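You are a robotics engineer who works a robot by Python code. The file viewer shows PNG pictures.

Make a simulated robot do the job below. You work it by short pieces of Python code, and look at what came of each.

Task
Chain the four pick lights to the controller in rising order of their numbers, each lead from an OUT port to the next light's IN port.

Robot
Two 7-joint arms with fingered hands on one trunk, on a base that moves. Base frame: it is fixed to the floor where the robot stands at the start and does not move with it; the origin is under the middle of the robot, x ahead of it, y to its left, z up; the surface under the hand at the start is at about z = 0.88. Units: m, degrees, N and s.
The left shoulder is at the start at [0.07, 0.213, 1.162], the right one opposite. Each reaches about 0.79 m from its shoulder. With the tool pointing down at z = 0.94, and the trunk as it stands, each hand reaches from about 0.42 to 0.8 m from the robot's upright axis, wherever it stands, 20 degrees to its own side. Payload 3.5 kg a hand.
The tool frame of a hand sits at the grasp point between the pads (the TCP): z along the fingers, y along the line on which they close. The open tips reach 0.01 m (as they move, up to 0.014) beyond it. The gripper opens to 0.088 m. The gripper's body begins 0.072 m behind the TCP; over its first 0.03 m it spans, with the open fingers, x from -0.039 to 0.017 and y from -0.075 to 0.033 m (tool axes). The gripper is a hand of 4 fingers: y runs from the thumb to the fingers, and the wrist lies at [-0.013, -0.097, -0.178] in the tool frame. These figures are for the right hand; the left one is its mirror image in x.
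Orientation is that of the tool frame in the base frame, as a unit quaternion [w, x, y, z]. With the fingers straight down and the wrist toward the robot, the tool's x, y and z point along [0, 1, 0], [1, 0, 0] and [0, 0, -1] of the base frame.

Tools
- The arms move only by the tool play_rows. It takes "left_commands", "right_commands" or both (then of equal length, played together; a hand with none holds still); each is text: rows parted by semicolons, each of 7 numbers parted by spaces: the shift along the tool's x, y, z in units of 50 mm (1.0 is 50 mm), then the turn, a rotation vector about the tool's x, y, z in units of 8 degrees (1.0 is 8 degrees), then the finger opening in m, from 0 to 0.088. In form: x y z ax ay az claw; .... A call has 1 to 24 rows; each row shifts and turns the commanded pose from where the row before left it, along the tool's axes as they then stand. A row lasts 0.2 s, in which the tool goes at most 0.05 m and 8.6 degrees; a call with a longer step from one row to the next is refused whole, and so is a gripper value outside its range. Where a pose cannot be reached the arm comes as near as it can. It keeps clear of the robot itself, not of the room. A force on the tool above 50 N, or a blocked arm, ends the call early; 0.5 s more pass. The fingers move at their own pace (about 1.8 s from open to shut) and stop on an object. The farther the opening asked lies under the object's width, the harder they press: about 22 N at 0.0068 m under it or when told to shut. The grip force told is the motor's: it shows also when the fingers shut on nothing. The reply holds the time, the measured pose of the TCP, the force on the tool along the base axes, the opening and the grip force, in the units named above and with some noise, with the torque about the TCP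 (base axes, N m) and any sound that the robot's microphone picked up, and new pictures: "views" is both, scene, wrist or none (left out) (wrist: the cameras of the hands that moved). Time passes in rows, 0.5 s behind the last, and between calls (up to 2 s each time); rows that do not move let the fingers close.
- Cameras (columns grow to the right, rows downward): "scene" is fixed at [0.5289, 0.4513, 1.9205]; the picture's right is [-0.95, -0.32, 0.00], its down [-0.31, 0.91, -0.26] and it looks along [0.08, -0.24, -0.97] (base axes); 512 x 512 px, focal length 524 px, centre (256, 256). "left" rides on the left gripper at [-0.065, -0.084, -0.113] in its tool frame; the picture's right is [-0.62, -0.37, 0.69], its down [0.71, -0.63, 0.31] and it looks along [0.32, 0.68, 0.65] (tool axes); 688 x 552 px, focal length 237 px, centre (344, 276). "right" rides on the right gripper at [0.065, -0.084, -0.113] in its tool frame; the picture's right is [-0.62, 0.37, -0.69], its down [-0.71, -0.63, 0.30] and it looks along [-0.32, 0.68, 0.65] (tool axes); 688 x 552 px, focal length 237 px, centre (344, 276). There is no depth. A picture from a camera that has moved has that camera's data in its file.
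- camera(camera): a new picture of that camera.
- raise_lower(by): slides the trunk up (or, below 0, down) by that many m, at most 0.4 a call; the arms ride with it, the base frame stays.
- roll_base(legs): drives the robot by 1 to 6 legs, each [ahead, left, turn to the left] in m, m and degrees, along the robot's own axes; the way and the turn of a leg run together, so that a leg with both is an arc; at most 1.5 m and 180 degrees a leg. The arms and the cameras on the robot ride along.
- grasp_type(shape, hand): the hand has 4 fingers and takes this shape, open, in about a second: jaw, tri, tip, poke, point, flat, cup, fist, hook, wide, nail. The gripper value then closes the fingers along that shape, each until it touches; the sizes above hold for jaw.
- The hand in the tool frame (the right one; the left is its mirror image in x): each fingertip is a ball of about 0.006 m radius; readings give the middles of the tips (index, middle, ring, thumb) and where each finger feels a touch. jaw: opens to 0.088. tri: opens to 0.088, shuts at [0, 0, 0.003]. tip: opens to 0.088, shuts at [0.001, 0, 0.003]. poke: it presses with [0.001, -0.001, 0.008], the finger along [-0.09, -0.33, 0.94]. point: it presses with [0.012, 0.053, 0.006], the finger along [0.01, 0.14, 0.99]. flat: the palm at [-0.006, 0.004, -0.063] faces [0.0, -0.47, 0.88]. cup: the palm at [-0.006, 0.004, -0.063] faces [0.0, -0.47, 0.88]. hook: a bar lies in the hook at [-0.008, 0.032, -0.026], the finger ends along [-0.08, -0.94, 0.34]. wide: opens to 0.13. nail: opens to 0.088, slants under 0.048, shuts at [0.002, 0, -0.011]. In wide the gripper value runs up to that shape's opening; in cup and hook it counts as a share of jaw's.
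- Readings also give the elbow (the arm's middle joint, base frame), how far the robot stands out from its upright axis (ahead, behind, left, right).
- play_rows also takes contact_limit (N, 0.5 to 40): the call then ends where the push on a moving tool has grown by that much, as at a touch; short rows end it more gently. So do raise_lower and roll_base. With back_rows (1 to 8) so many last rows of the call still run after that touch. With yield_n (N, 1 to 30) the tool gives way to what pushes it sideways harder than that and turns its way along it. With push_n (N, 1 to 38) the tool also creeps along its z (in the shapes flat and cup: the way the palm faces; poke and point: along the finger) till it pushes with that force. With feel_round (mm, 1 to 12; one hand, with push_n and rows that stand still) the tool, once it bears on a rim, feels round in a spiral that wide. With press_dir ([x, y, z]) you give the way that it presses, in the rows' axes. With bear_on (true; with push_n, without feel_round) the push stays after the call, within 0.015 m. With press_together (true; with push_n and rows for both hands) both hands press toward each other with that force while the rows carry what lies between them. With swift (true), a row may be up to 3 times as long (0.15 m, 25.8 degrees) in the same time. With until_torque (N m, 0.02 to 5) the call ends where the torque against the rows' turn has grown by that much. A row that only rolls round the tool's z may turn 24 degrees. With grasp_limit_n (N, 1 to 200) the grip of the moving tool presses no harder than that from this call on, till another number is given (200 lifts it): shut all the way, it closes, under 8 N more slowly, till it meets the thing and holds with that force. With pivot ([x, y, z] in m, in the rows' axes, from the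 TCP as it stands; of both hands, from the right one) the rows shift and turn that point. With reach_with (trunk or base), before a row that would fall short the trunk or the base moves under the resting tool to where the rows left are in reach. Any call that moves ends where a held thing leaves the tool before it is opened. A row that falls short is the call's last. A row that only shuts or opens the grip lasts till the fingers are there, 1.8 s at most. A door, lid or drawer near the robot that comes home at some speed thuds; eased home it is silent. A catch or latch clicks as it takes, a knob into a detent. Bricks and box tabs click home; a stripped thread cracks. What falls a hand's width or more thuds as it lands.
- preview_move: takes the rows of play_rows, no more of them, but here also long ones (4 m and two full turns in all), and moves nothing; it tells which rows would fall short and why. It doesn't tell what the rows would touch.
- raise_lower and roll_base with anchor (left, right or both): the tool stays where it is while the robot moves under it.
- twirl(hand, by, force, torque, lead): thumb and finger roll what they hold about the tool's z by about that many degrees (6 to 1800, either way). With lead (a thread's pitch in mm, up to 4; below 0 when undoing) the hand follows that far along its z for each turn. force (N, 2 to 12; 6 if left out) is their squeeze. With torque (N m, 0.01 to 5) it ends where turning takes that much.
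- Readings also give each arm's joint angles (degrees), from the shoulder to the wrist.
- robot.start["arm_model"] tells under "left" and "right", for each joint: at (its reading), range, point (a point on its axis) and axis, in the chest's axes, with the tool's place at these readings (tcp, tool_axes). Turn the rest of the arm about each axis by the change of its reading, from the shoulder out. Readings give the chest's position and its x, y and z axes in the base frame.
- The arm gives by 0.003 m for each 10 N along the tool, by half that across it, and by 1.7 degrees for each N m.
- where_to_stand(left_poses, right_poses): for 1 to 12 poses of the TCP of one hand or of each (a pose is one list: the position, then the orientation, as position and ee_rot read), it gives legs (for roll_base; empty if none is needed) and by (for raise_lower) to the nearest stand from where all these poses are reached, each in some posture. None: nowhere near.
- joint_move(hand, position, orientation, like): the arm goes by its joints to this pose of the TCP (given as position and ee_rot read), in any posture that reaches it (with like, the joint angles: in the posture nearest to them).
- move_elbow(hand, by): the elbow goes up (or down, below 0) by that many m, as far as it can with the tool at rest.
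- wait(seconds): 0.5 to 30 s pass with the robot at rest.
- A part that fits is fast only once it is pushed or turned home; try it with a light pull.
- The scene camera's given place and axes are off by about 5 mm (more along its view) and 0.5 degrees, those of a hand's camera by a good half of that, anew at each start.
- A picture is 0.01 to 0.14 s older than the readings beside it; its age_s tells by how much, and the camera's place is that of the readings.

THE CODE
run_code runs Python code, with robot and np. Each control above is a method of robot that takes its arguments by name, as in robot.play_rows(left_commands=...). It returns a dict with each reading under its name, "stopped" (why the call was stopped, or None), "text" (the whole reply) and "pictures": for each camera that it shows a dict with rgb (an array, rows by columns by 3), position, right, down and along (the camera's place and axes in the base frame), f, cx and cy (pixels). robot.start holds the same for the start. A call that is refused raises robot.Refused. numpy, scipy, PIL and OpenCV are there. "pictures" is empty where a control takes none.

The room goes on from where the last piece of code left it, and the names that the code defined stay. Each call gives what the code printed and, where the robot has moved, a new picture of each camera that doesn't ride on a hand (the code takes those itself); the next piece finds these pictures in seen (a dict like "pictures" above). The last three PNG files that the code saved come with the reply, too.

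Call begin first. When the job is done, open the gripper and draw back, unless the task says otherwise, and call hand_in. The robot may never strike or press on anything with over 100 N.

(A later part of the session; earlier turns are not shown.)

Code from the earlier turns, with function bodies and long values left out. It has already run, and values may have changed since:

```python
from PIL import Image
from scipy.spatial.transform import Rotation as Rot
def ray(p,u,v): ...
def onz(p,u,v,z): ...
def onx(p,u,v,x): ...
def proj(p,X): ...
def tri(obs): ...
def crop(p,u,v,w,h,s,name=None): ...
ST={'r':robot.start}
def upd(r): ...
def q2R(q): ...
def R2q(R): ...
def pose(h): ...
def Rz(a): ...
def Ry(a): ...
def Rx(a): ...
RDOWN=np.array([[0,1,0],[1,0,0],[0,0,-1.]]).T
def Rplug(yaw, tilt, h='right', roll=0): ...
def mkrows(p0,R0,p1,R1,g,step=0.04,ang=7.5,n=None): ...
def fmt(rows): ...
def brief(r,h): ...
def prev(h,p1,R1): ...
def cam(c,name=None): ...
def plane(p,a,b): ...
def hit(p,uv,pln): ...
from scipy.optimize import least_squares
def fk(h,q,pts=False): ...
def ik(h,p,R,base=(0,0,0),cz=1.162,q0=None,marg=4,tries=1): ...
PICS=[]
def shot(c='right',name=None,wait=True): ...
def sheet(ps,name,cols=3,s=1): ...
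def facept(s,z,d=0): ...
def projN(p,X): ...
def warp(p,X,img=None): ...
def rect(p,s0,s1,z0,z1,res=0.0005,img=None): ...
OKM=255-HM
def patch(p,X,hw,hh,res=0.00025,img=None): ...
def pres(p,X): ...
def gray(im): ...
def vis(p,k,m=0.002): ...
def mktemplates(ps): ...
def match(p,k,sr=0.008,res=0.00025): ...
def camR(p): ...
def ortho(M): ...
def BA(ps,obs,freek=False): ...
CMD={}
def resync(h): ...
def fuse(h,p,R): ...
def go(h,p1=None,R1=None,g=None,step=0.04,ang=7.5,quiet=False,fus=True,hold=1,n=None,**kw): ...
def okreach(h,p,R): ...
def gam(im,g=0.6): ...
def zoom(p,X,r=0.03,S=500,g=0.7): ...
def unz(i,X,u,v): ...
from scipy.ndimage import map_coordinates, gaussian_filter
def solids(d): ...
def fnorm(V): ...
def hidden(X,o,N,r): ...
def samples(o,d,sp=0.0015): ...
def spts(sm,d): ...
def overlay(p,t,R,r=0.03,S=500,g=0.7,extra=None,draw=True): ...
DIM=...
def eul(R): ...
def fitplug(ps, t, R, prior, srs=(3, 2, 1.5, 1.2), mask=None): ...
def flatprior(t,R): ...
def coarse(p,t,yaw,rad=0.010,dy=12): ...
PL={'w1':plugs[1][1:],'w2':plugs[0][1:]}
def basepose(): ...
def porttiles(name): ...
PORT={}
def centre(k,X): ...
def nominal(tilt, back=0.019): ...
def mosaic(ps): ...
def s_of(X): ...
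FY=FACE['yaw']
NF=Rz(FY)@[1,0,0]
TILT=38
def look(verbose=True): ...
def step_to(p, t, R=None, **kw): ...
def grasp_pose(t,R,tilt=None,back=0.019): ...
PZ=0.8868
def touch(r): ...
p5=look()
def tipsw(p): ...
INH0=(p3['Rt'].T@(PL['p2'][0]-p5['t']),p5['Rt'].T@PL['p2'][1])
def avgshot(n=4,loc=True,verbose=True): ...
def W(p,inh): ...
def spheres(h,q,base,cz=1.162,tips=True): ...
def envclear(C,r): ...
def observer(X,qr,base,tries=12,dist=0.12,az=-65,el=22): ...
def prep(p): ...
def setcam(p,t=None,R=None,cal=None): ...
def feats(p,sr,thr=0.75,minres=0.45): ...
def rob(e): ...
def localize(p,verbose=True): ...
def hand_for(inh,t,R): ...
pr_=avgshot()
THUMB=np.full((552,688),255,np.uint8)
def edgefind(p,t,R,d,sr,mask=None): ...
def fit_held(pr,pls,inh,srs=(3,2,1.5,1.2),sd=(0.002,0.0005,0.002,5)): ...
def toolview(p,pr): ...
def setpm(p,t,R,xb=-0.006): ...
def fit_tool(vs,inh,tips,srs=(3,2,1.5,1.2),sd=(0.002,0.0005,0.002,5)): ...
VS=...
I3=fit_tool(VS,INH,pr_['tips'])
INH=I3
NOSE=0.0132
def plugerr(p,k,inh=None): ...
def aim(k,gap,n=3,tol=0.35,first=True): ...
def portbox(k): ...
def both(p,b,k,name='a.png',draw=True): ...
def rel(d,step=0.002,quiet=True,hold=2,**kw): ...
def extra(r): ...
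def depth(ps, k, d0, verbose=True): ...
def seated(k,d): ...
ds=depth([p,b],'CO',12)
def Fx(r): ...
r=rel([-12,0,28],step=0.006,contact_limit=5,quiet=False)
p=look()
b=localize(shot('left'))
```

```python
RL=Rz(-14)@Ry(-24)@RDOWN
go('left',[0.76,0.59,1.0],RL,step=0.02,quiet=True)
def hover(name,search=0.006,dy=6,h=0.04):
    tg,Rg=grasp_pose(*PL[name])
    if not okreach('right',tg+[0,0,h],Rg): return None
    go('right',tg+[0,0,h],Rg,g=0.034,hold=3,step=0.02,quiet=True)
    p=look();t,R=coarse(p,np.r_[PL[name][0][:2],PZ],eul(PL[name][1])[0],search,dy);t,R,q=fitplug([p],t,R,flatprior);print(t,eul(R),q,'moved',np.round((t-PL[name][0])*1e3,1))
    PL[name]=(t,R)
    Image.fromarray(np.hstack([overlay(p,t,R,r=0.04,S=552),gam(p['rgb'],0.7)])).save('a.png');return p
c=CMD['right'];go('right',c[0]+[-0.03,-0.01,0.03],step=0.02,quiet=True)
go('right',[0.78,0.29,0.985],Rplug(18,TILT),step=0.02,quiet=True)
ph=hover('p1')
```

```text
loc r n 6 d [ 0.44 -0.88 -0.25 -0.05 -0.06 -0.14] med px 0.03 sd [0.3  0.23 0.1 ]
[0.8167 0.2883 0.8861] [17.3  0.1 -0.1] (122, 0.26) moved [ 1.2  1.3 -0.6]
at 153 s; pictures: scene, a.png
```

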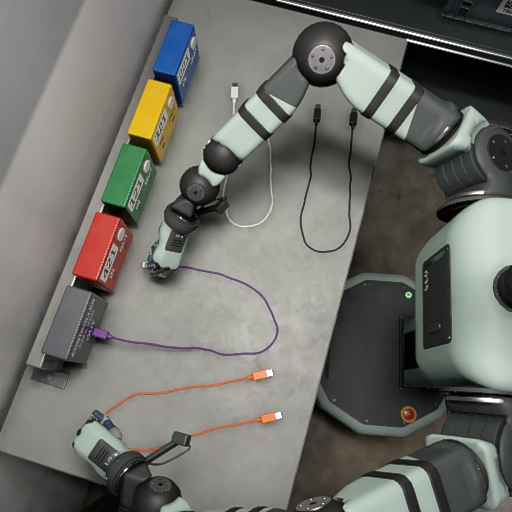

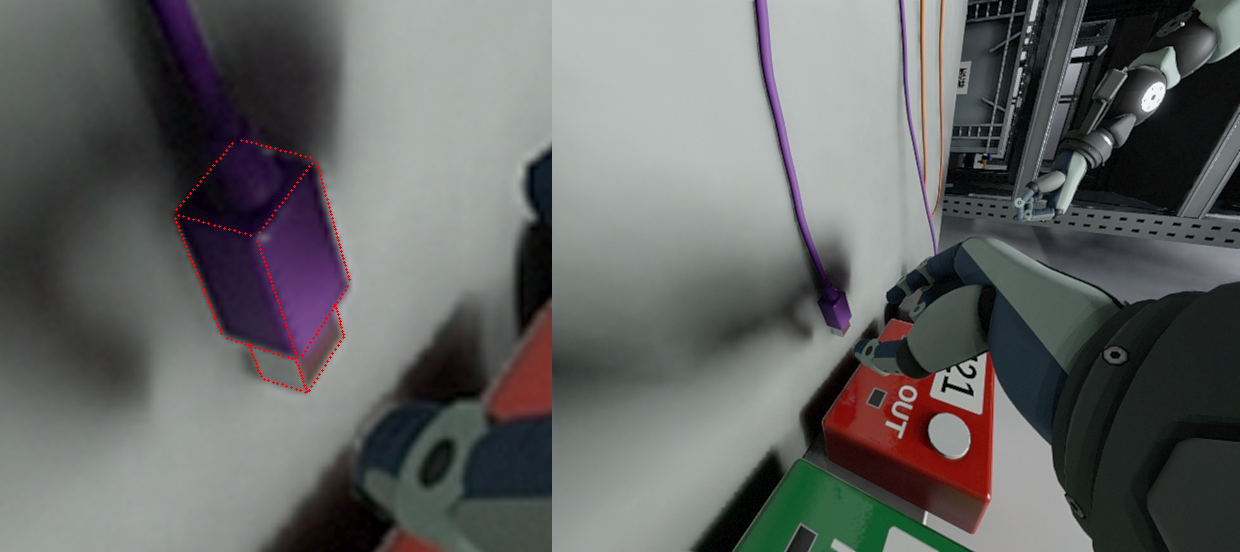

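```python
PZ=0.8867
def flatprior(t,R):
    e=Rot.from_matrix(R).as_euler('ZYX',degrees=True);return np.array([(t[2]-PZ)/0.00008,e[1]/0.3,e[2]/0.3])
def descend(name,p):
    t,R,q=fitplug([p],*PL[name],flatprior);tg,Rg=grasp_pose(t,R)
    r=step_to(p,tg+[0,0,0.016],Rg,step=0.008,quiet=True,contact_limit=4)
    if r['stopped']: return None
    p2=look(False);t,R,q=fitplug([p2],t,R,flatprior);PL[name]=(t,R);tg,Rg=grasp_pose(t,R);print(t,eul(R),q,np.round((p2['t']-tg)*1e3,1),'n',p2['nloc'])
    r=step_to(p2,tg+[0,0,0.005],Rg,step=0.004,quiet=True,contact_limit=3)
    p3=look(False);print(np.round((p3['t']-tg)*1e3,1))
    if not r['stopped']:
        e=tg+[0,0,0.0012]-p3['t'];c=CMD['right']
        r=go('right',c[0]+e*[0.6,0.6,1],c[1],step=0.001,quiet=True,fus=False,contact_limit=2.5,hold=2)
        p3=look(False);print(np.round((p3['t']-tg)*1e3,1),r.get('right_touch'))
        if r['stopped']:
            c=CMD['right'];go('right',c[0]+[0,0,0.0008],c[1],fus=False,quiet=True);p3=look(False);print(np.round((p3['t']-tg)*1e3,1))
    Image.fromarray(overlay(p3,*PL[name],r=0.04,S=600,g=0.5,extra=tipsw(p3))).save('a.png')
    return p3
def pinch(name,lift=0.044):
    global INH0
    r=go('right',g=0.022,fus=False,hold=3,quiet=True)
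    r=go('right',g=0.0,fus=False,hold=3)
    p5=look(False);t,R=PL[name];INH0=(p5['Rt'].T@(t-p5['t']),p5['Rt'].T@R)
    if not(0.012<r['right_finger_gap']<0.0175): print('BAD GAP');return p5
    c=CMD['right'];go('right',c[0]+[0,0,0.012],step=0.004,fus=False,quiet=True)
    r=go('right',c[0]+[0,0,lift-0.012],step=0.008,hold=2)
    p6=avgshot(3,verbose=False)
    Image.fromarray(np.hstack([overlay(toolview(q,q),*I3,r=0.028,S=600,g=0.55) for q in (pr_,p6)])).save('b.png')
    return p6
p3=descend('p1',ph)
tg,Rg=grasp_pose(*PL['p1'])
if p3 is not None and np.abs(p3['t']-tg-[0,0,0.0012]).max()<0.0022: p6=pinch('p1')
```

```text
[0.8163 0.288  0.8867] [17.7 -0.1  0.1] (37, 0.09) [ 0.2  1.  15.8] n 8
[0.2 0.4 4.3]
[0.6 1.3 1.4] None
r t=160.3 p [0.7963 0.2832 0.8901] F [0.6, 0.1, 0.7] T [-0.02, 0.04, 0.01] gap 0.0118 gf 10.0  
   err mm [ 0.3  0.7 -1.5] deg 0.3 J [107.1, 25.8, 38.6, 87.7, -3.9, -4.4, -124.4] cz 1.1635
    ['right_touch: [[-0.0002, 0.0068, 0.003], -, -, [0.0002, -0.009, 0.0024]]', "right joints allow a turn about the tool's z of: [260.0, -100.0]"]
BAD GAP
at 160 s; pictures: scene, a.png
```

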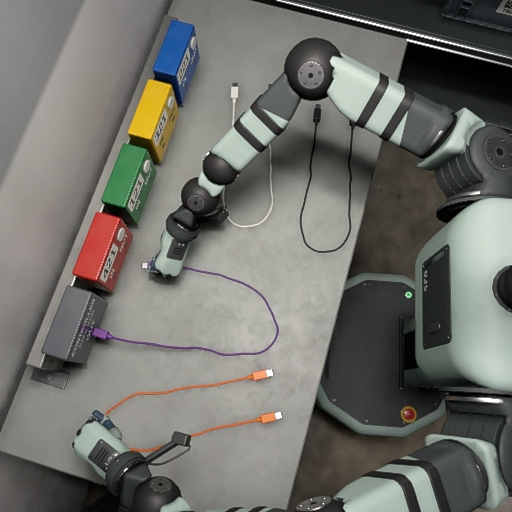

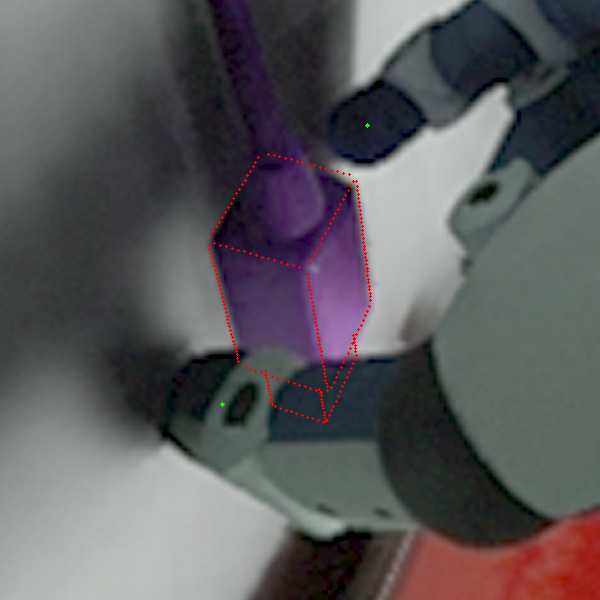

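```python
r=go('right',g=0.0,fus=False,hold=5);print(r['right_fingertips'])
p=avgshot(3)
Image.fromarray(np.hstack([overlay(q,*PL[n],r=0.03,S=700,g=0.45,extra=tipsw(q)) for q,n in ((p5,'p2'),(p,'p1'))])).save('a.png')
```

```text
r t=161.6 p [0.7963 0.2833 0.8902] F [0.3, 0.5, -1.1] T [0.0, 0.04, 0.01] gap 0.0114 gf 10.0  
   err mm [ 0.3  0.8 -1.4] deg 0.3 J [107.1, 25.8, 38.6, 87.7, -3.9, -4.4, -124.4] cz 1.1635
    ['right_touch: [[-0.0001, 0.0064, 0.0032], -, -, [0.0, -0.0091, 0.002]]', "right joints allow a turn about the tool's z of: [260.0, -100.0]"]
[[0.001, 0.0095, 0.0036], [-0.0062, -0.0027, -0.0485], [-0.0209, -0.0047, -0.055], [-0.0004, -0.0133, 0.0019]]
  loc r n 6 d [ 0.22 -0.23 -0.73  0.04  0.16 -0.02] med px 0.02 sd [0.43 0.29 0.1 ]
at 162 s; pictures: scene, a.png
```

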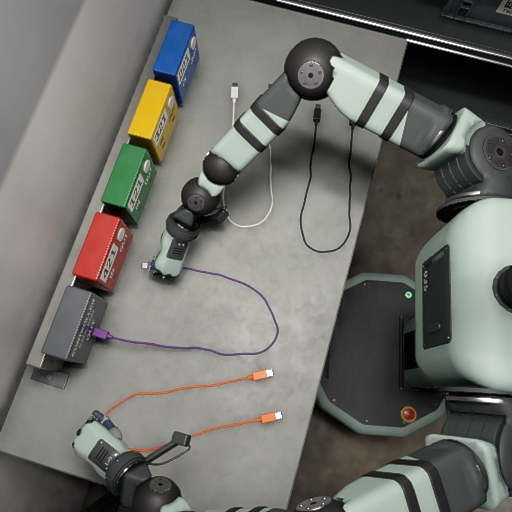

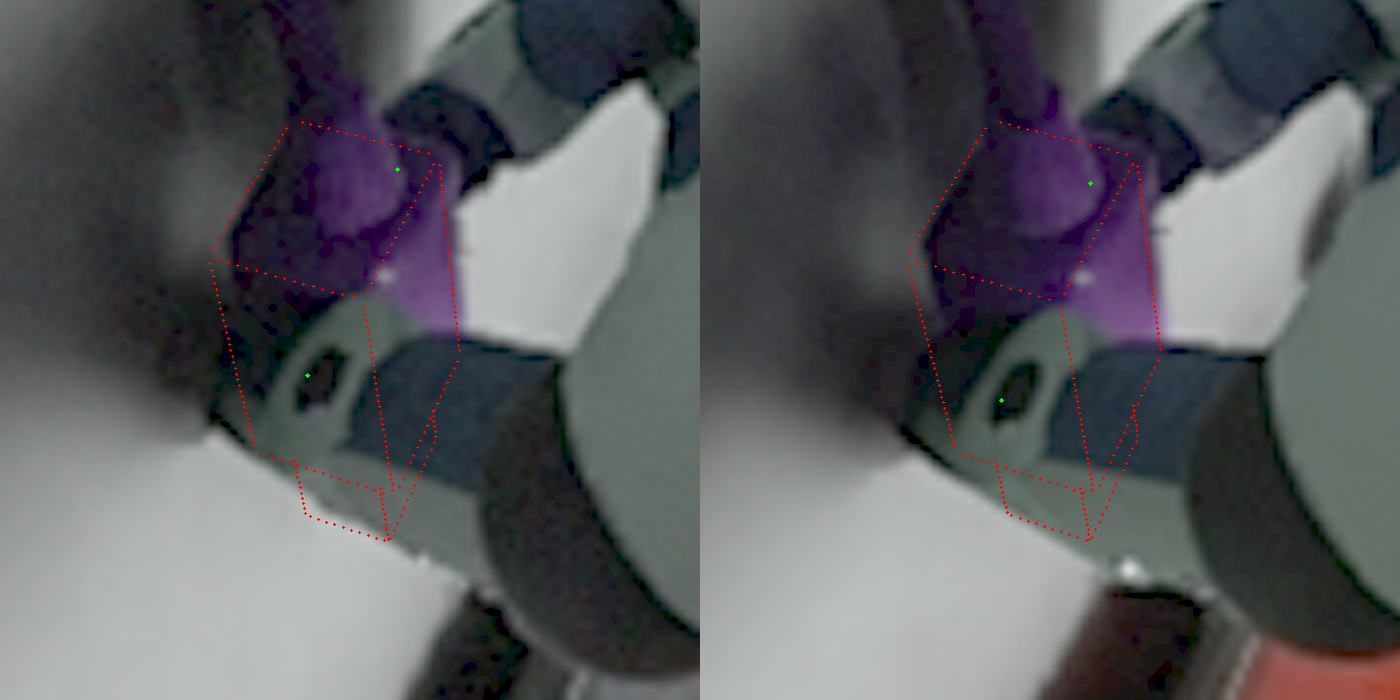

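```python
r=go('right',g=0.03,fus=False,hold=2,quiet=True)
p=look(False);t,R,q=fitplug([p],*PL['p1'],flatprior,mask=THUMB&OKM|0);print(t,eul(R),q)
tg,Rg=grasp_pose(*PL['p1']);print(np.round((p['t']-tg)*1e3,1))
r=go('right',g=0.022,fus=False,hold=3);print(r['right_fingertips'])
r=go('right',g=0.0,fus=False,hold=3);print(r['right_fingertips'])
p=avgshot(3)
Image.fromarray(np.hstack([overlay(q,*PL[n],r=0.03,S=700,g=0.45,extra=tipsw(q)) for q,n in ((p5,'p2'),(p,'p1'))])).save('a.png')
```

```text
numpy/_core/fromnumeric.py:3860: RuntimeWarning: Mean of empty slice.
  return _methods._mean(a, axis=axis, dtype=dtype,
numpy/_core/_methods.py:144: RuntimeWarning: invalid value encountered in scalar divide
  ret = ret.dtype.type(ret / rcount)
[0.8163 0.288  0.8867] [17.7 -0.   0. ] (0, nan)
[0.6 1.3 1.5]
r t=164.6 p [0.7963 0.2833 0.8902] F [0.4, -0.6, 0.3] T [-0.02, -0.02, 0.02] gap 0.0219 gf 0.0  
   err mm [ 0.3  0.8 -1.4] deg 0.3 J [107.1, 25.8, 38.6, 87.7, -3.9, -4.4, -124.4] cz 1.1635
    ["right joints allow a turn about the tool's z of: [260.0, -100.0]"]
[[0.0, 0.0167, 0.0034], [-0.0065, -0.0024, -0.0388], [-0.0211, -0.0057, -0.0467], [0.0, -0.0174, 0.0037]]
r t=166.2 p [0.7962 0.2832 0.8903] F [-0.1, 0.0, 0.2] T [-0.01, 0.0, 0.0] gap 0.0114 gf 21.9  
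   err mm [ 0.2  0.7 -1.3] deg 0.4 J [107.1, 25.8, 38.6, 87.7, -3.9, -4.4, -124.3] cz 1.1635
    ['right_touch: [[0.0002, 0.0086, 0.0036], -, -, [-0.0006, -0.0069, 0.0022]]', "right joints allow a turn about the tool's z of: [260.0, -100.0]"]
[[0.0012, 0.0118, 0.003], [-0.007, -0.0036, -0.0468], [-0.0212, -0.0056, -0.0522], [-0.0008, -0.0104, 0.002]]
  loc r n 6 d [ 0.17 -0.14 -0.71 -0.02  0.14  0.02] med px 0.03 sd [0.43 0.29 0.1 ]
at 166 s; pictures: scene, a.png
```

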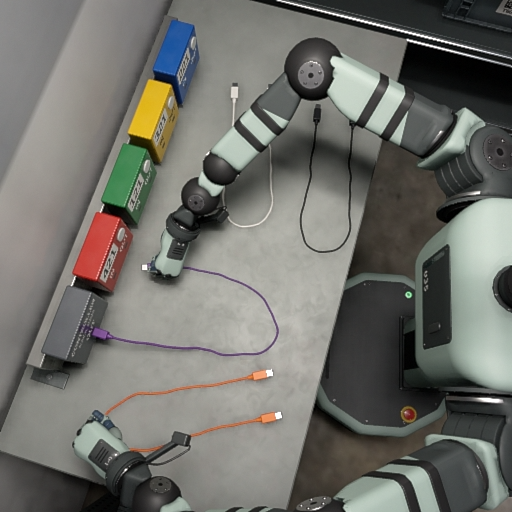

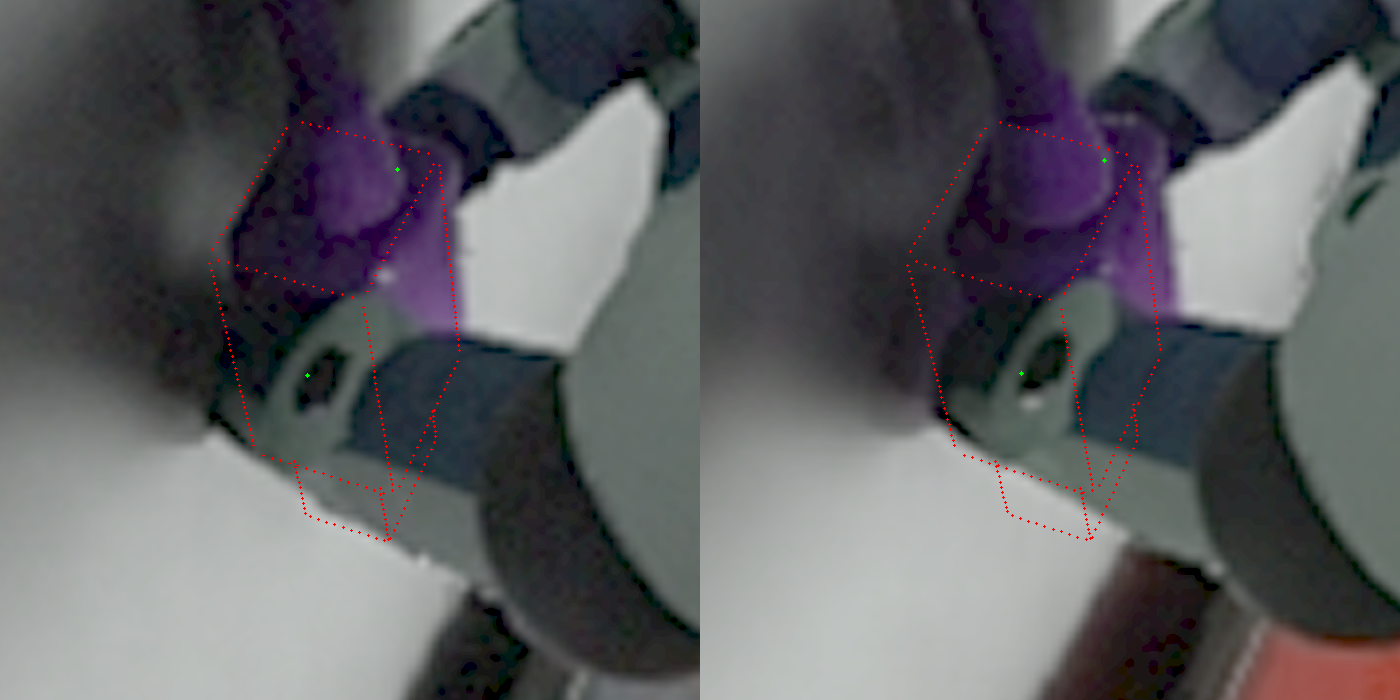

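```python
def liftup(h=0.044):
    c=CMD['right'];go('right',c[0]+[0,0,0.012],step=0.004,fus=False,quiet=True)
    return go('right',c[0]+[0,0,h-0.012],step=0.008,hold=1)
def armsclear(qr=None,ql=None):
    b=basepose();cz=ST['r']['chest position'][2]
    A,ra,_,_=spheres('right',ST['r']['right_joint angles'] if qr is None else qr,b,cz);B,rb,_,_=spheres('left',ST['r']['left_joint angles'] if ql is None else ql,b,cz,tips=False)
    return round((np.linalg.norm(A[:,None]-B[None],axis=2)-ra[:,None]-rb[None]).min(),3)
def searchheld(vs,inh,n=1):
    # coarse search about the pinch for the best edge support
    for p in vs:
        if 'gx' not in p:
            sm=gaussian_filter(np.sqrt(p['rgb'].astype(np.float32)+8)*16,(0.9,0.9,0));p['gy'],p['gx']=np.gradient(sm,axis=(0,1))
    t0,R0=inh;D=[]
    for p in vs:
        setpm(p,t0,R0);sm=samples(R0.T@(p['position']-t0),DIM,0.001);X,E=spts(sm,DIM);uv=projN(p,X@R0.T+t0);ui=np.round(uv).astype(int)
        k=(ui[:,0]>3)&(ui[:,0]<684)&(ui[:,1]>3)&(ui[:,1]<548);k[k]=p['pm'][ui[k,1],ui[k,0]]>128
        dv=projN(p,(X+E*1e-4)@R0.T+t0)-uv;dv/=np.linalg.norm(dv,axis=1)[:,None];D.append((X[k],dv[k],np.array([1 if s[5] else .6 for s in sm])[k]))
    c=np.array([-0.019,0,0]);sd=np.array([1.2,1.2,1.2,3,4,4]);mu=np.zeros(6);rng=np.random.default_rng(0)
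    for it in range(8):
        Z=mu+rng.normal(size=(3000,6))*sd;Rr=Rot.from_rotvec(Z[:,3:],degrees=True).as_matrix();sc=0;ws=0
        for p,(X,dv,w) in zip(vs,D):
            if not len(X): continue
            Y=(np.einsum('nij,kj->nki',Rr,X-c)+c+Z[:,None,:3]/1e3)@R0.T+t0;uv=np.round(projN(p,Y)).astype(int);u=uv[...,0].clip(0,687);v=uv[...,1].clip(0,551)
            g=np.linalg.norm(-p['gx'][v,u]*dv[None,:,1,None]+p['gy'][v,u]*dv[None,:,0,None],axis=2)
            sc=sc+(np.sqrt(np.minimum(g,15))*w).sum(1);ws+=w.sum()
        e=Z[np.argsort(-sc)[:60]];mu=e.mean(0);sd=e.std(0)*1.3+[.1,.1,.1,.3,.3,.3]
    Rr=Rot.from_rotvec(mu[3:],degrees=True).as_matrix();print('  search',np.round(mu,1))
    return t0+R0@(c-Rr@c+mu[:3]/1e3),R0@Rr
def station(y,z=0.965,back=0.11):
    global VS,INH
    S=facept(y,z,-back);VS=[]
    th,Rh=hand_for(I3,S,Rz(FY))
    if not okreach('right',th,Rh): return
    go('right',th,Rh,step=0.015,ang=5,quiet=True)
    lp=S+[0.04,0.15,0.012]
    if not okreach('left',lp,RL): return
    e,ql=ik('left',lp,RL,basepose());print('  arms clear',armsclear(ql=ql))
    if armsclear(ql=ql)<0.02: return
    go('left',lp,RL,step=0.02,hold=2,quiet=True,contact_limit=8)
    a=avgshot(3);b=localize(shot('left'));VS+=[toolview(a,a),toolview(b,a)]
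    for pos,R in [(S+[0.0,0.02,0.005],Rz(FY+35)),(S+[0.005,0.0,-0.012],Rz(FY+15)@Rx(-18))]:
        th,Rh=hand_for(I3,pos,R)
        if not okreach('right',th,Rh): continue
        go('right',th,Rh,step=0.015,ang=5,hold=2,quiet=True)
        a2=look();b=localize(shot('left'));VS+=[toolview(b,a2)]
    I=searchheld(VS,I3);INH=fit_tool(VS,I,a['tips'],srs=(2,1.5,1.2),sd=(0.003,0.002,0.003,8));showheld()
def showheld():
    ims=[overlay(p,*INH,r=0.028,S=550,g=0.6) for p in VS]
    while len(ims)<4: ims.append(0*ims[0])
    Image.fromarray(np.vstack([np.hstack(ims[:2]),np.hstack(ims[2:4])])).save('a.png')
liftup(0.06)
station(0.26)
```

```text
r t=169.1 p [0.7991 0.2828 0.9504] F [0.1, -0.8, 0.1] T [0.0, -0.02, -0.04] gap 0.0115 gf 22.4  
   err mm [ 3.1  0.3 -1.2] deg 0.3 J [116.0, 26.9, 38.8, 91.3, -0.1, -7.7, -120.1] cz 1.1635
    ['right_touch: [[0.0005, 0.0092, 0.0027], -, -, [0.0026, -0.0071, 0.0023]]', "right joints allow a turn about the tool's z of: [180.0, -100.0]"]
  arms clear 0.071
  loc r n 15 d [ 0.59 -0.4  -0.67 -0.29  0.21 -0.19] med px 0.03 sd [0.32 0.17 0.18]
  loc l n 48 d [ 1.65 -0.93  0.37 -0.48 -0.63 -0.23] med px 0.05 sd [0.23 0.05 0.13]
  loc r n 26 d [ 0.41 -0.37 -0.86 -0.41  0.18 -0.68] med px 0.03 sd [0.22 0.19 0.17]
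  loc l n 48 d [ 1.59 -0.96  0.38 -0.49 -0.58 -0.24] med px 0.05 sd [0.24 0.05 0.13]
  loc r n 17 d [ 0.26  0.17 -0.08 -0.45 -0.14  0.07] med px 0.03 sd [0.18 0.14 0.17]
  loc l n 48 d [ 1.56 -0.55  0.35 -0.75 -0.57 -0.28] med px 0.05 sd [0.23 0.05 0.13]
  search [-2.2  0.  -0.   3.7  2.7 -6. ]
  held: pinch in plug [-16.1  -0.1   0.1] tip vs nominal [-3.83 -3.54 -1.73] ypr vs nominal [-7.9  2.5  0.9] (182, 0.25)
at 185 s; pictures: scene, a.png
```

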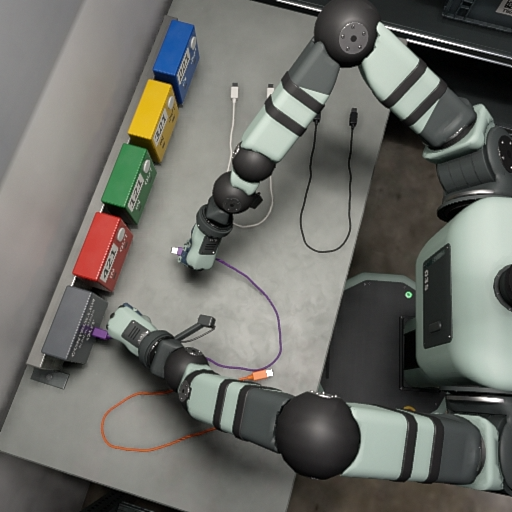

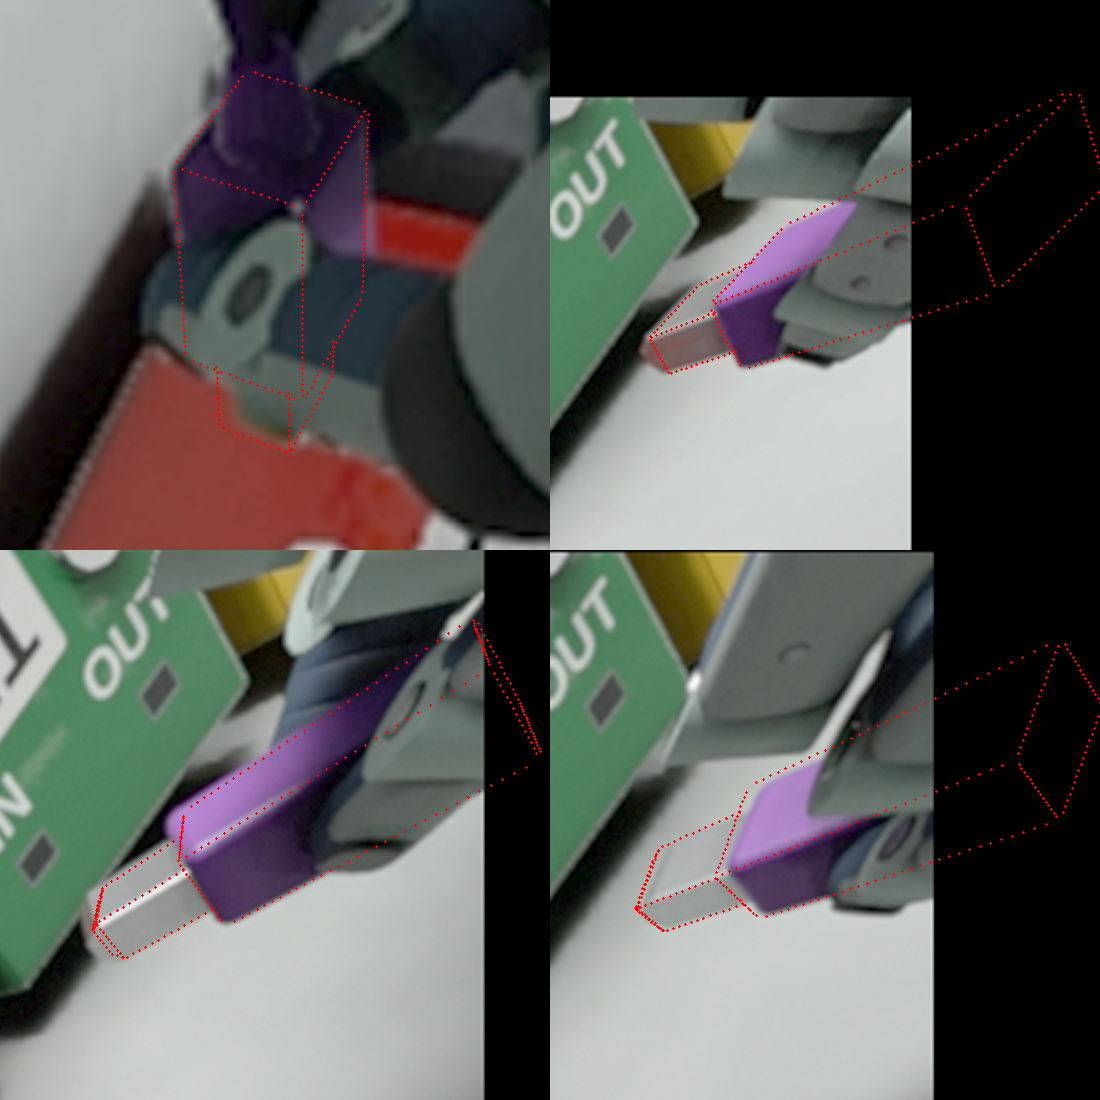

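```python
def unzv(i,u,v,I):
    M=zoom(VS[i],I[0]+I[1]@[-0.008,0,0],0.028,550)[1];return (VS[i],(u%550-M[0,2])/M[0,0],(v%550-M[1,2])/M[1,1])
CORN={'LTF':[0,7.6,6.5],'LBF':[0,7.6,-6.5],'RTF':[0,-7.6,6.5],'nLT':[11.8,5.7,4.2],'nLB':[11.8,5.7,-4.2],'nRT':[11.8,-5.7,4.2],'RTR':[-27.3,-7.6,6.5],'RBR':[-27.3,-7.6,-6.5],'LTR':[-27.3,7.6,6.5]}
def clickfit(cl,I):
    ob=[(np.array(CORN[k])/1e3,)+unzv(i,u,v,I) for k,l in cl.items() for i,u,v in l]
    def un(x): return I3[0]+x[:3]/1e3,I3[1]@Rot.from_rotvec(x[3:],degrees=True).as_matrix()
    def f(x):
        t,R=un(x);return np.r_[np.concatenate([projN(p,t+R@X)-[u,v] for X,p,u,v in ob]),x/20]
    s=least_squares(f,np.zeros(6));t,R=un(s.x);tn,Rn=nominal(TILT)
    print('res',np.round(s.fun[:-6],1),'tip vs nominal',np.round(Rn.T@(t+R@[.013,0,0]-tn-Rn@[.013,0,0])*1e3,2),eul(Rn.T@R));return t,R
Ibad=INH
I=clickfit({'LTF':[(1,718,303),(2,190,862),(3,730,873)],'LBF':[(1,745,367),(2,226,922),(3,768,916)],'RTF':[(1,778,228),(2,167,818),(3,763,788)],'nLT':[(1,648,340),(2,103,932),(3,637,907)],'RTR':[(0,298,207)],'RBR':[(0,175,175)]},Ibad)
INH=fit_tool(VS,I,VS[0]['tips'],srs=(2,1.5,1.2),sd=(0.003,0.002,0.003,8));showheld()
```

```text
res [-1.4  1.4 -1.4 -0.8 -2.8  1.1  1.1  0.1  2.1  0.1 -1.1 -0.1  1.8  0.1  5.9 -1.3 -6.1  0.4  1.   0.1 -0.7 -3.3  1.6  1.3 -1.   1.5 -1.7  0.5] tip vs nominal [-4.13 -2.75 -1.82] [-4.5  2.  -0.1]
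  held: pinch in plug [-15.7   0.1  -0. ] tip vs nominal [-4.17 -3.43 -1.72] ypr vs nominal [-7.4  2.7 -0.1] (179, 0.25)
at 185 s; pictures: a.png
```

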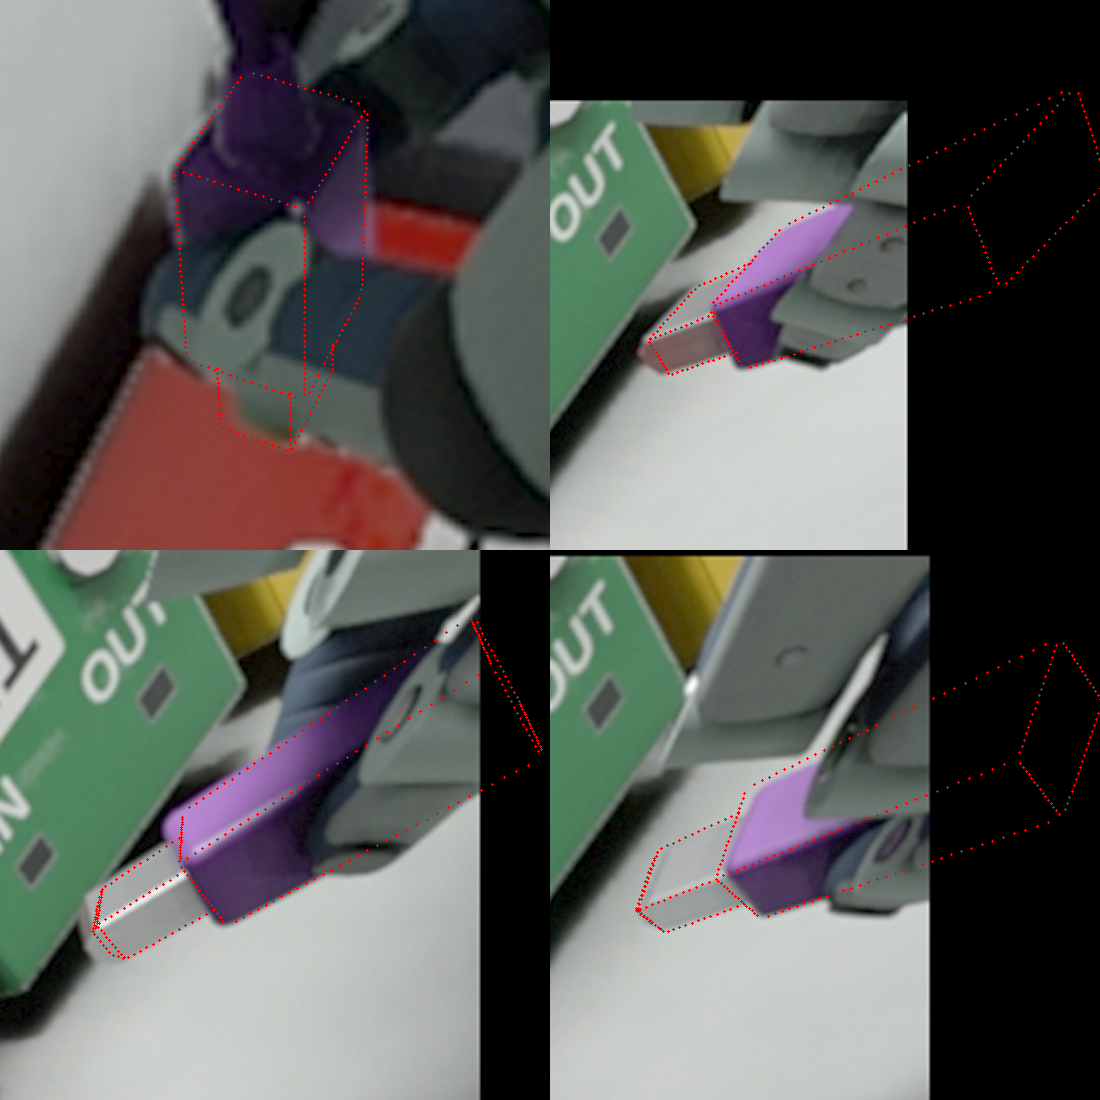

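```python
rs=[p for p in PICS[-8:] if p.get('hand')=='right'][-4:];print([p['id'] for p in rs],[p['tips'][[0,3]] for p in rs]);print(ST['r']['right_touch'],ST['r']['right_finger_gap'],ST['r']['right_grasp_force'])
Image.fromarray(np.vstack([np.hstack([overlay(toolview(q,q),*I3,r=0.025,S=550,g=0.45) for q in rs[i:i+2]]) for i in (0,2)])).save('a.png')
```

```text
[80, 81, 83, 85] [array([[ 0.0012,  0.0118,  0.003 ],
       [-0.0008, -0.0104,  0.002 ]]), array([[-0.0006,  0.0117,  0.0034],
       [ 0.002 , -0.011 ,  0.0024]]), array([[-0.0006,  0.0117,  0.0034],
       [-0.0009, -0.0117,  0.0022]]), array([[-0.0006,  0.0117,  0.0034],
       [ 0.0023, -0.0111,  0.0024]])]
[[0.001, 0.008, 0.003], None, None, [0.0036, -0.0063, 0.002]] 0.0111 21.7
at 185 s; pictures: a.png
```

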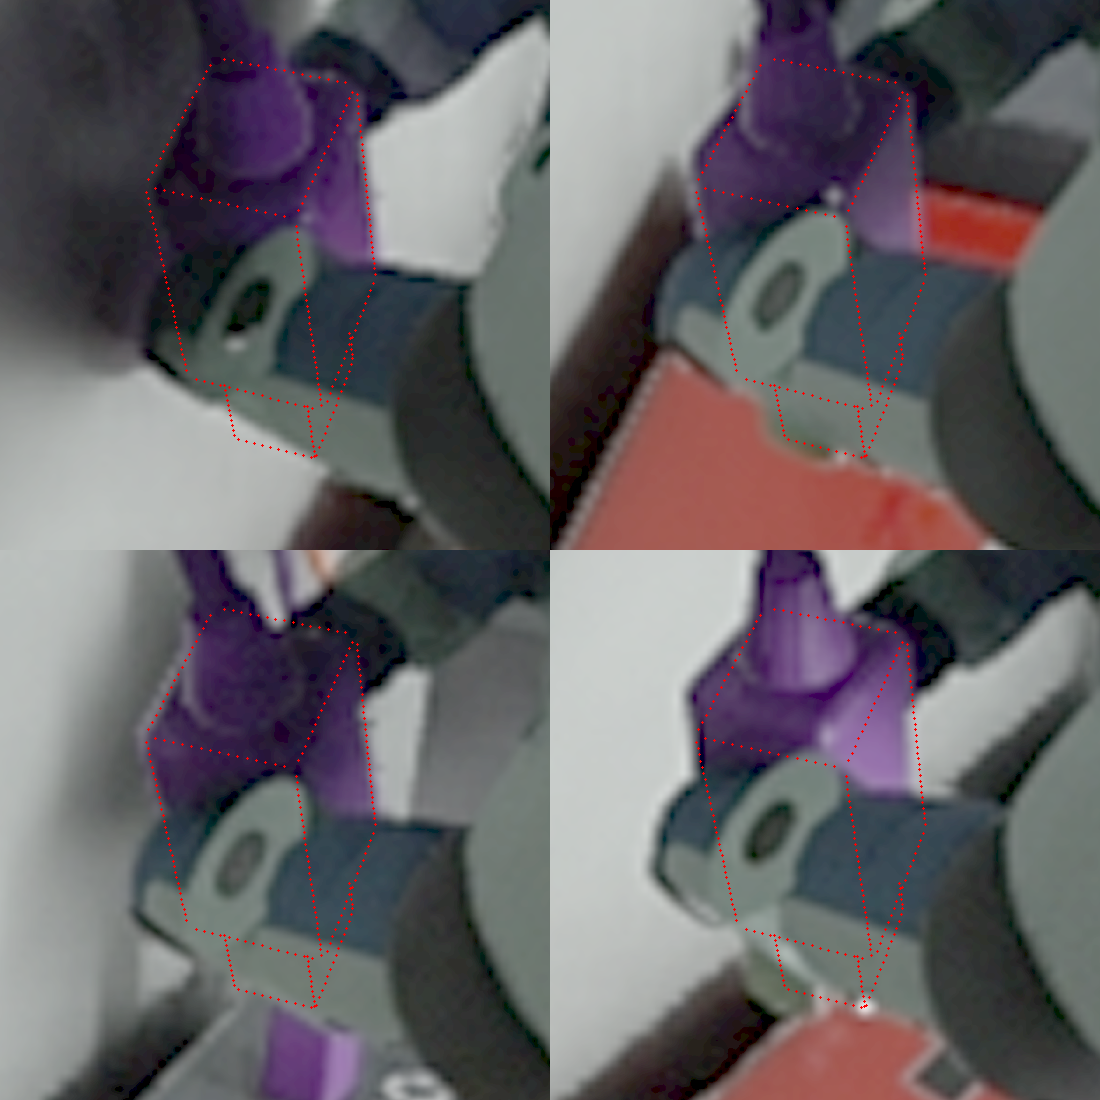

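```python
def pinchframe(tips):
    tips=np.array(tips);a=tips[0]-tips[3];a=a/np.linalg.norm(a);y=np.array([0,1.,0]);ax=np.cross(y,a)
    return (tips[0]+tips[3])/2,Rot.from_rotvec(ax/(np.linalg.norm(ax)+1e-12)*np.arccos(np.clip(a@y,-1,1))).as_matrix()
def to_pinch(I,tips):
    o,R=pinchframe(tips);return R.T@(I[0]-o),R.T@I[1]
def from_pinch(I,tips):
    o,R=pinchframe(tips);return o+R@I[0],R@I[1]
def pinchview(p,pr):
    o,R=pinchframe(pr['tips']);return toolview(p,{'t':pr['t']+pr['Rt']@o,'Rt':pr['Rt']@R})
J3=to_pinch(I3,pr_['tips']);tn,Rn=nominal(TILT);tn=tn-[0,0,0.003]
def jinfo(J): return 'pinch in plug %s ypr %s'%(np.round(-J[1].T@J[0]*1e3,1),eul(Rn.T@J[1]))
print(jinfo(J3))
def fit_pinch(vs,J,srs=(3,2,1.5,1.2)):
    for p in vs: setpm(p,*J)
    def prior(t,R):
        c=-R.T@t;e=Rot.from_matrix(Rn.T@R).as_rotvec(degrees=True)
        return np.r_[(c[0]+0.018)/0.003,(c[1]+0.0007)/0.001,c[2]/0.002,e/8]
    t,R,q=fitplug(vs,*J,prior,srs);print('  ',jinfo((t,R)),q);return t,R
VS=[pinchview(PICS[81],PICS[81]),pinchview(PICS[82],PICS[81]),pinchview(PICS[84],PICS[83]),pinchview(PICS[86],PICS[85])]
J=fit_pinch(VS,to_pinch(I,PICS[81]['tips']),(4,3,2,1.5,1.2))
def showheld(J=None):
    ims=[overlay(p,*(J or JH),r=0.028,S=550,g=0.6) for p in VS]
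    while len(ims)%2: ims.append(0*ims[0])
    Image.fromarray(np.vstack([np.hstack(ims[i:i+2]) for i in range(0,len(ims),2)])).save('a.png')
showheld(J)
```

```text
pinch in plug [-18.9  -1.4   0.5] ypr [ 0.6 -0.4  1.4]
   pinch in plug [-15.4  -0.1  -0.1] ypr [ 0.8  1.8 -2.5] (207, 0.31)
at 185 s; pictures: a.png
```

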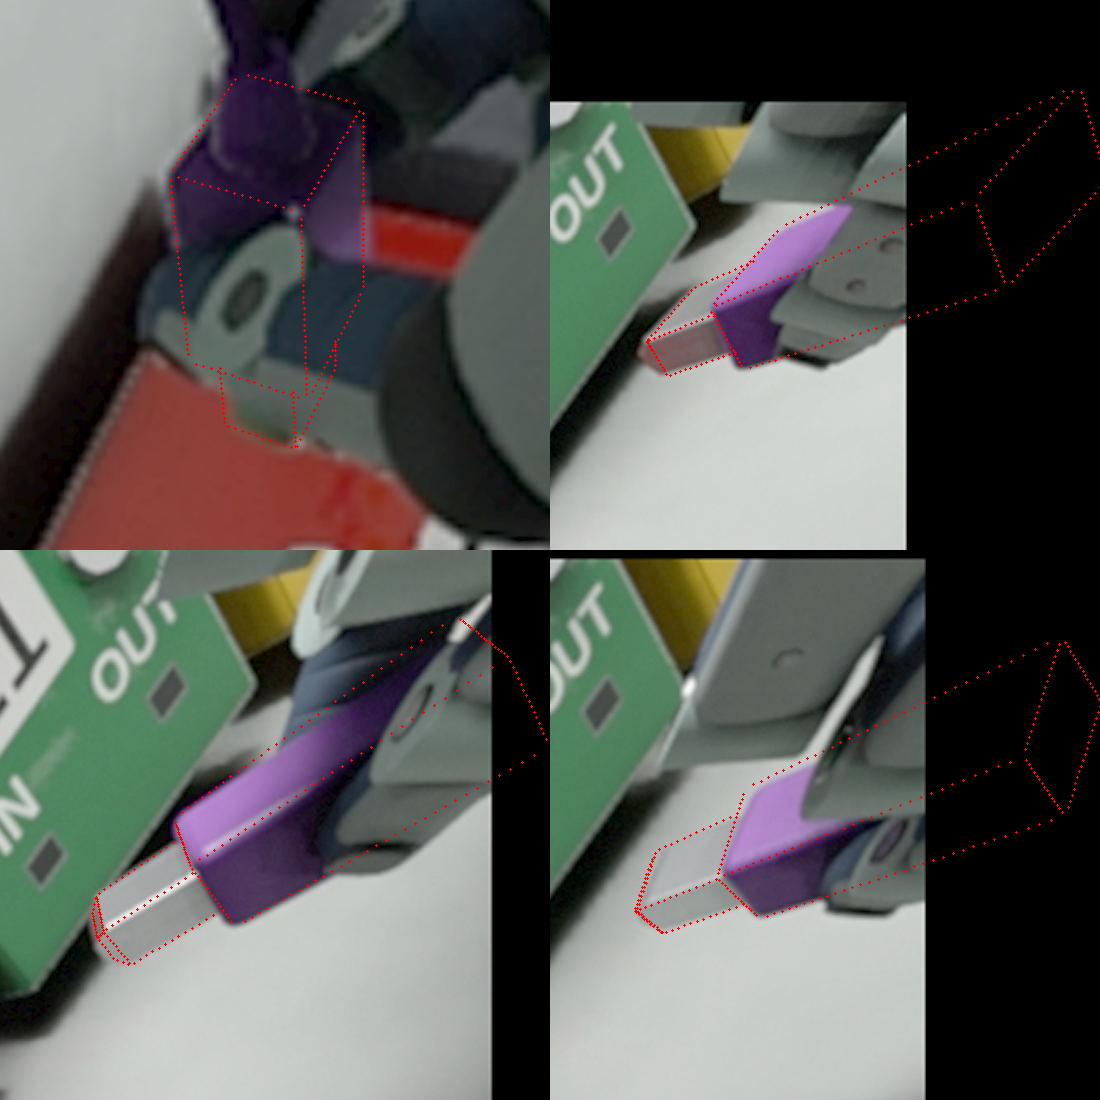

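```python
JH=J
def curI(p=None): return from_pinch(JH,ST['r']['right_fingertips'] if p is None else p['tips'])
def plugerr(p,k):
    t,R=W(p,curI(p));tip=t+R@[NOSE,0,0];Rf=Rz(FY)
    return np.round(Rf.T@(tip-PORT[k])*1e3,2),eul(Rf.T@R)
def front(k,gap=0.03,dz=0.0):
    for i in range(2):
        th,Rh=hand_for(curI(),PORT[k]-NF*(NOSE+gap)+[0,0,dz],Rz(FY))
        if not okreach('right',th,Rh): return False
        go('right',th,Rh,step=0.015,ang=5,hold=2,quiet=True)
    print(np.array(ST['r']['right_fingertips'])[[0,3]].tolist());return True
def leftview(lp,R):
    if not okreach('left',lp,R): return None
    e,ql=ik('left',lp,R,basepose());cl=armsclear(ql=ql);C,r_,_,_=spheres('left',ql,basepose(),tips=False);ec=envclear(C,r_).min(0);print('  arms clear',cl,'env',ec)
    if cl<0.02 or ec.min()<0.012: return None
    go('left',lp,R,step=0.02,hold=2,quiet=True,contact_limit=8)
    return localize(shot('left'))
def check(k,b,refit=True):
    global VS,JH
    a=avgshot(3);print('  before',*plugerr(a,k))
    V2=[pinchview(a,a),pinchview(b,a)]
    if refit:
        J2=fit_pinch(V2,JH,(2,1.5,1.2));print('  refit moves tip by',np.round(Rn.T@(J2[0]+J2[1]@[NOSE,0,0]-JH[0]-JH[1]@[NOSE,0,0])*1e3,2))
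    Image.fromarray(np.hstack([overlay(q,*W(a,curI(a)),r=0.035,S=700,g=0.6,extra=portbox(k)) for q in (a,b)])).save('a.png')
    return a,V2
front('121I',0.035)
b=leftview(facept(0.1886+0.17,0.975,-0.06),Rz(-32)@Ry(-24)@RDOWN)
a,V2=check('121I',b)
```

```text
[[0.0014, 0.0102, 0.003], [0.0012, -0.0114, 0.0015]]
  arms clear 0.114 env [0.0197 0.0881 0.1388 0.2702 0.8531]
  loc l n 57 d [ 1.3  -0.38 -0.32  0.16  0.13 -1.02] med px 0.05 sd [0.06 0.07 0.08]
  loc r n 13 d [ 0.76  0.   -0.44  0.71  0.21 -0.24] med px 0.02 sd [0.22 0.08 0.1 ]
  before [-37.08  -4.13  -1.28] [-8.9  1.2  6.2]
   pinch in plug [-14.3  -0.2  -0.6] ypr [ 6.3 -1.5  1.3] (87, 0.24)
  refit moves tip by [-1.25  2.73  2.12]
at 191 s; pictures: scene, a.png
```

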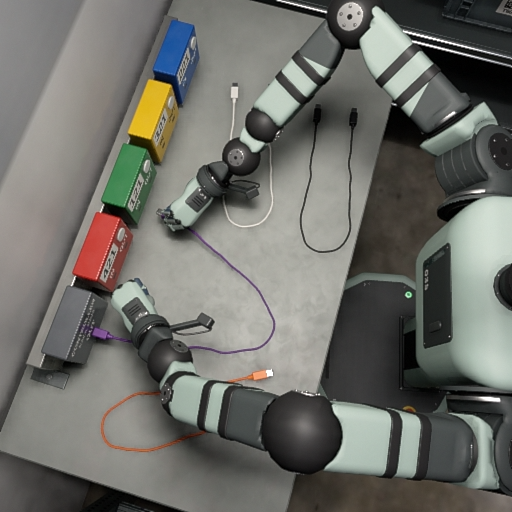

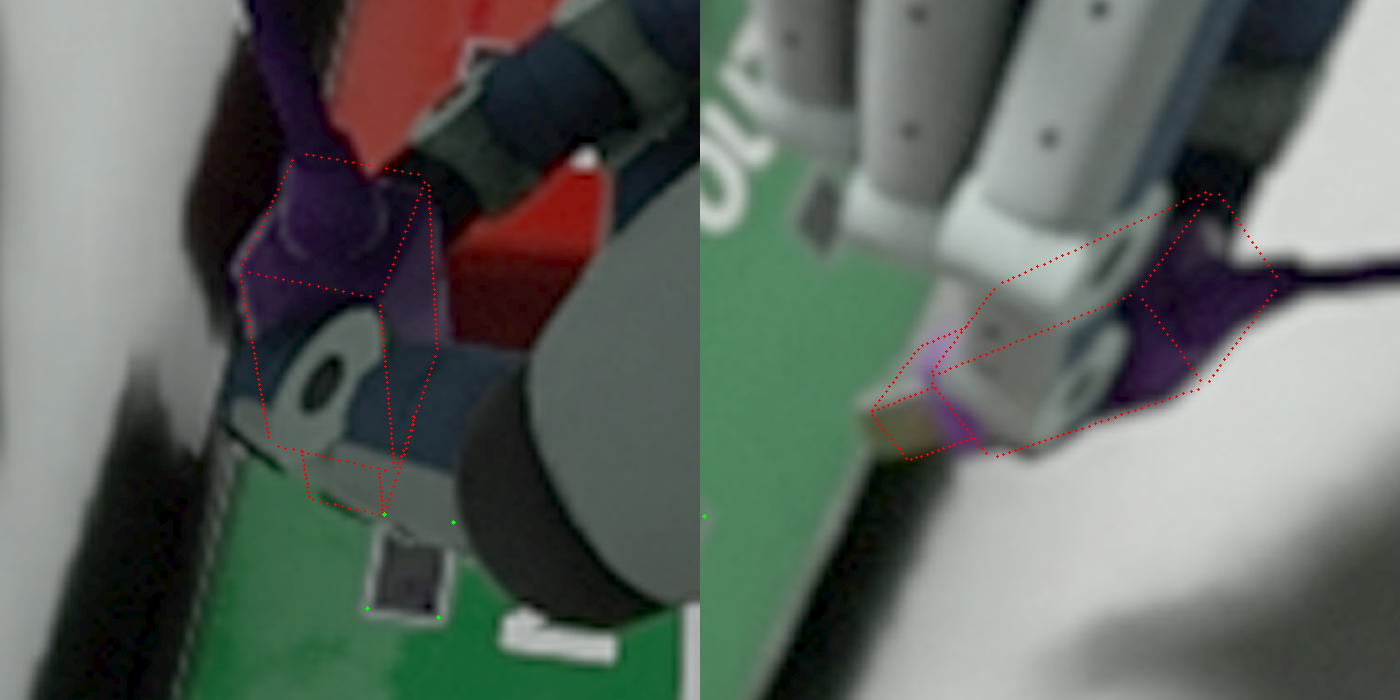

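```python
def tp(): 
    r=ST['r'];return np.round(np.array(r['right_fingertips'])[[0,3]]*1e3,1).tolist(),r['right_finger_gap'],r['right_grasp_force']
for i in range(2): upd(robot.wait(seconds=0.5));print(tp())
print(eul(CMD['right'][1]@Rplug(FY,TILT).T@Rz(0)))
seq=[a]
th,Rh=hand_for(nominal(TILT,0.0155),PORT['121I']-NF*(NOSE+0.035),Rz(FY+1))
p0,R0=[x.copy() for x in CMD['right'][:2]];rv=Rot.from_matrix(R0.T@Rh).as_rotvec()
for f_ in (0.33,0.66,1.0):
    go('right',p0+(th-p0)*f_,R0@Rot.from_rotvec(rv*f_).as_matrix(),ang=1.5,hold=2,quiet=True);print(tp());seq.append(avgshot(2,verbose=False))
Image.fromarray(np.vstack([np.hstack([overlay(toolview(q,q),*I3,r=0.025,S=550,g=0.45) for q in seq[i:i+2]]) for i in (0,2)])).save('a.png')
```

```text
([[1.4, 10.2, 3.0], [1.2, -11.4, 1.5]], 0.0117, 22.0)
([[1.4, 10.2, 3.0], [1.2, -11.4, 1.5]], 0.0117, 21.4)
[-7.8 -0.2 12.4]
([[1.4, 10.2, 3.0], [-1.5, -9.7, 2.4]], 0.0116, 22.5)
([[1.4, 10.2, 3.0], [0.8, -10.7, 1.0]], 0.0117, 22.0)
([[1.4, 10.2, 3.0], [2.2, -10.8, 1.6]], 0.0112, 22.2)
at 196 s; pictures: scene, a.png
```

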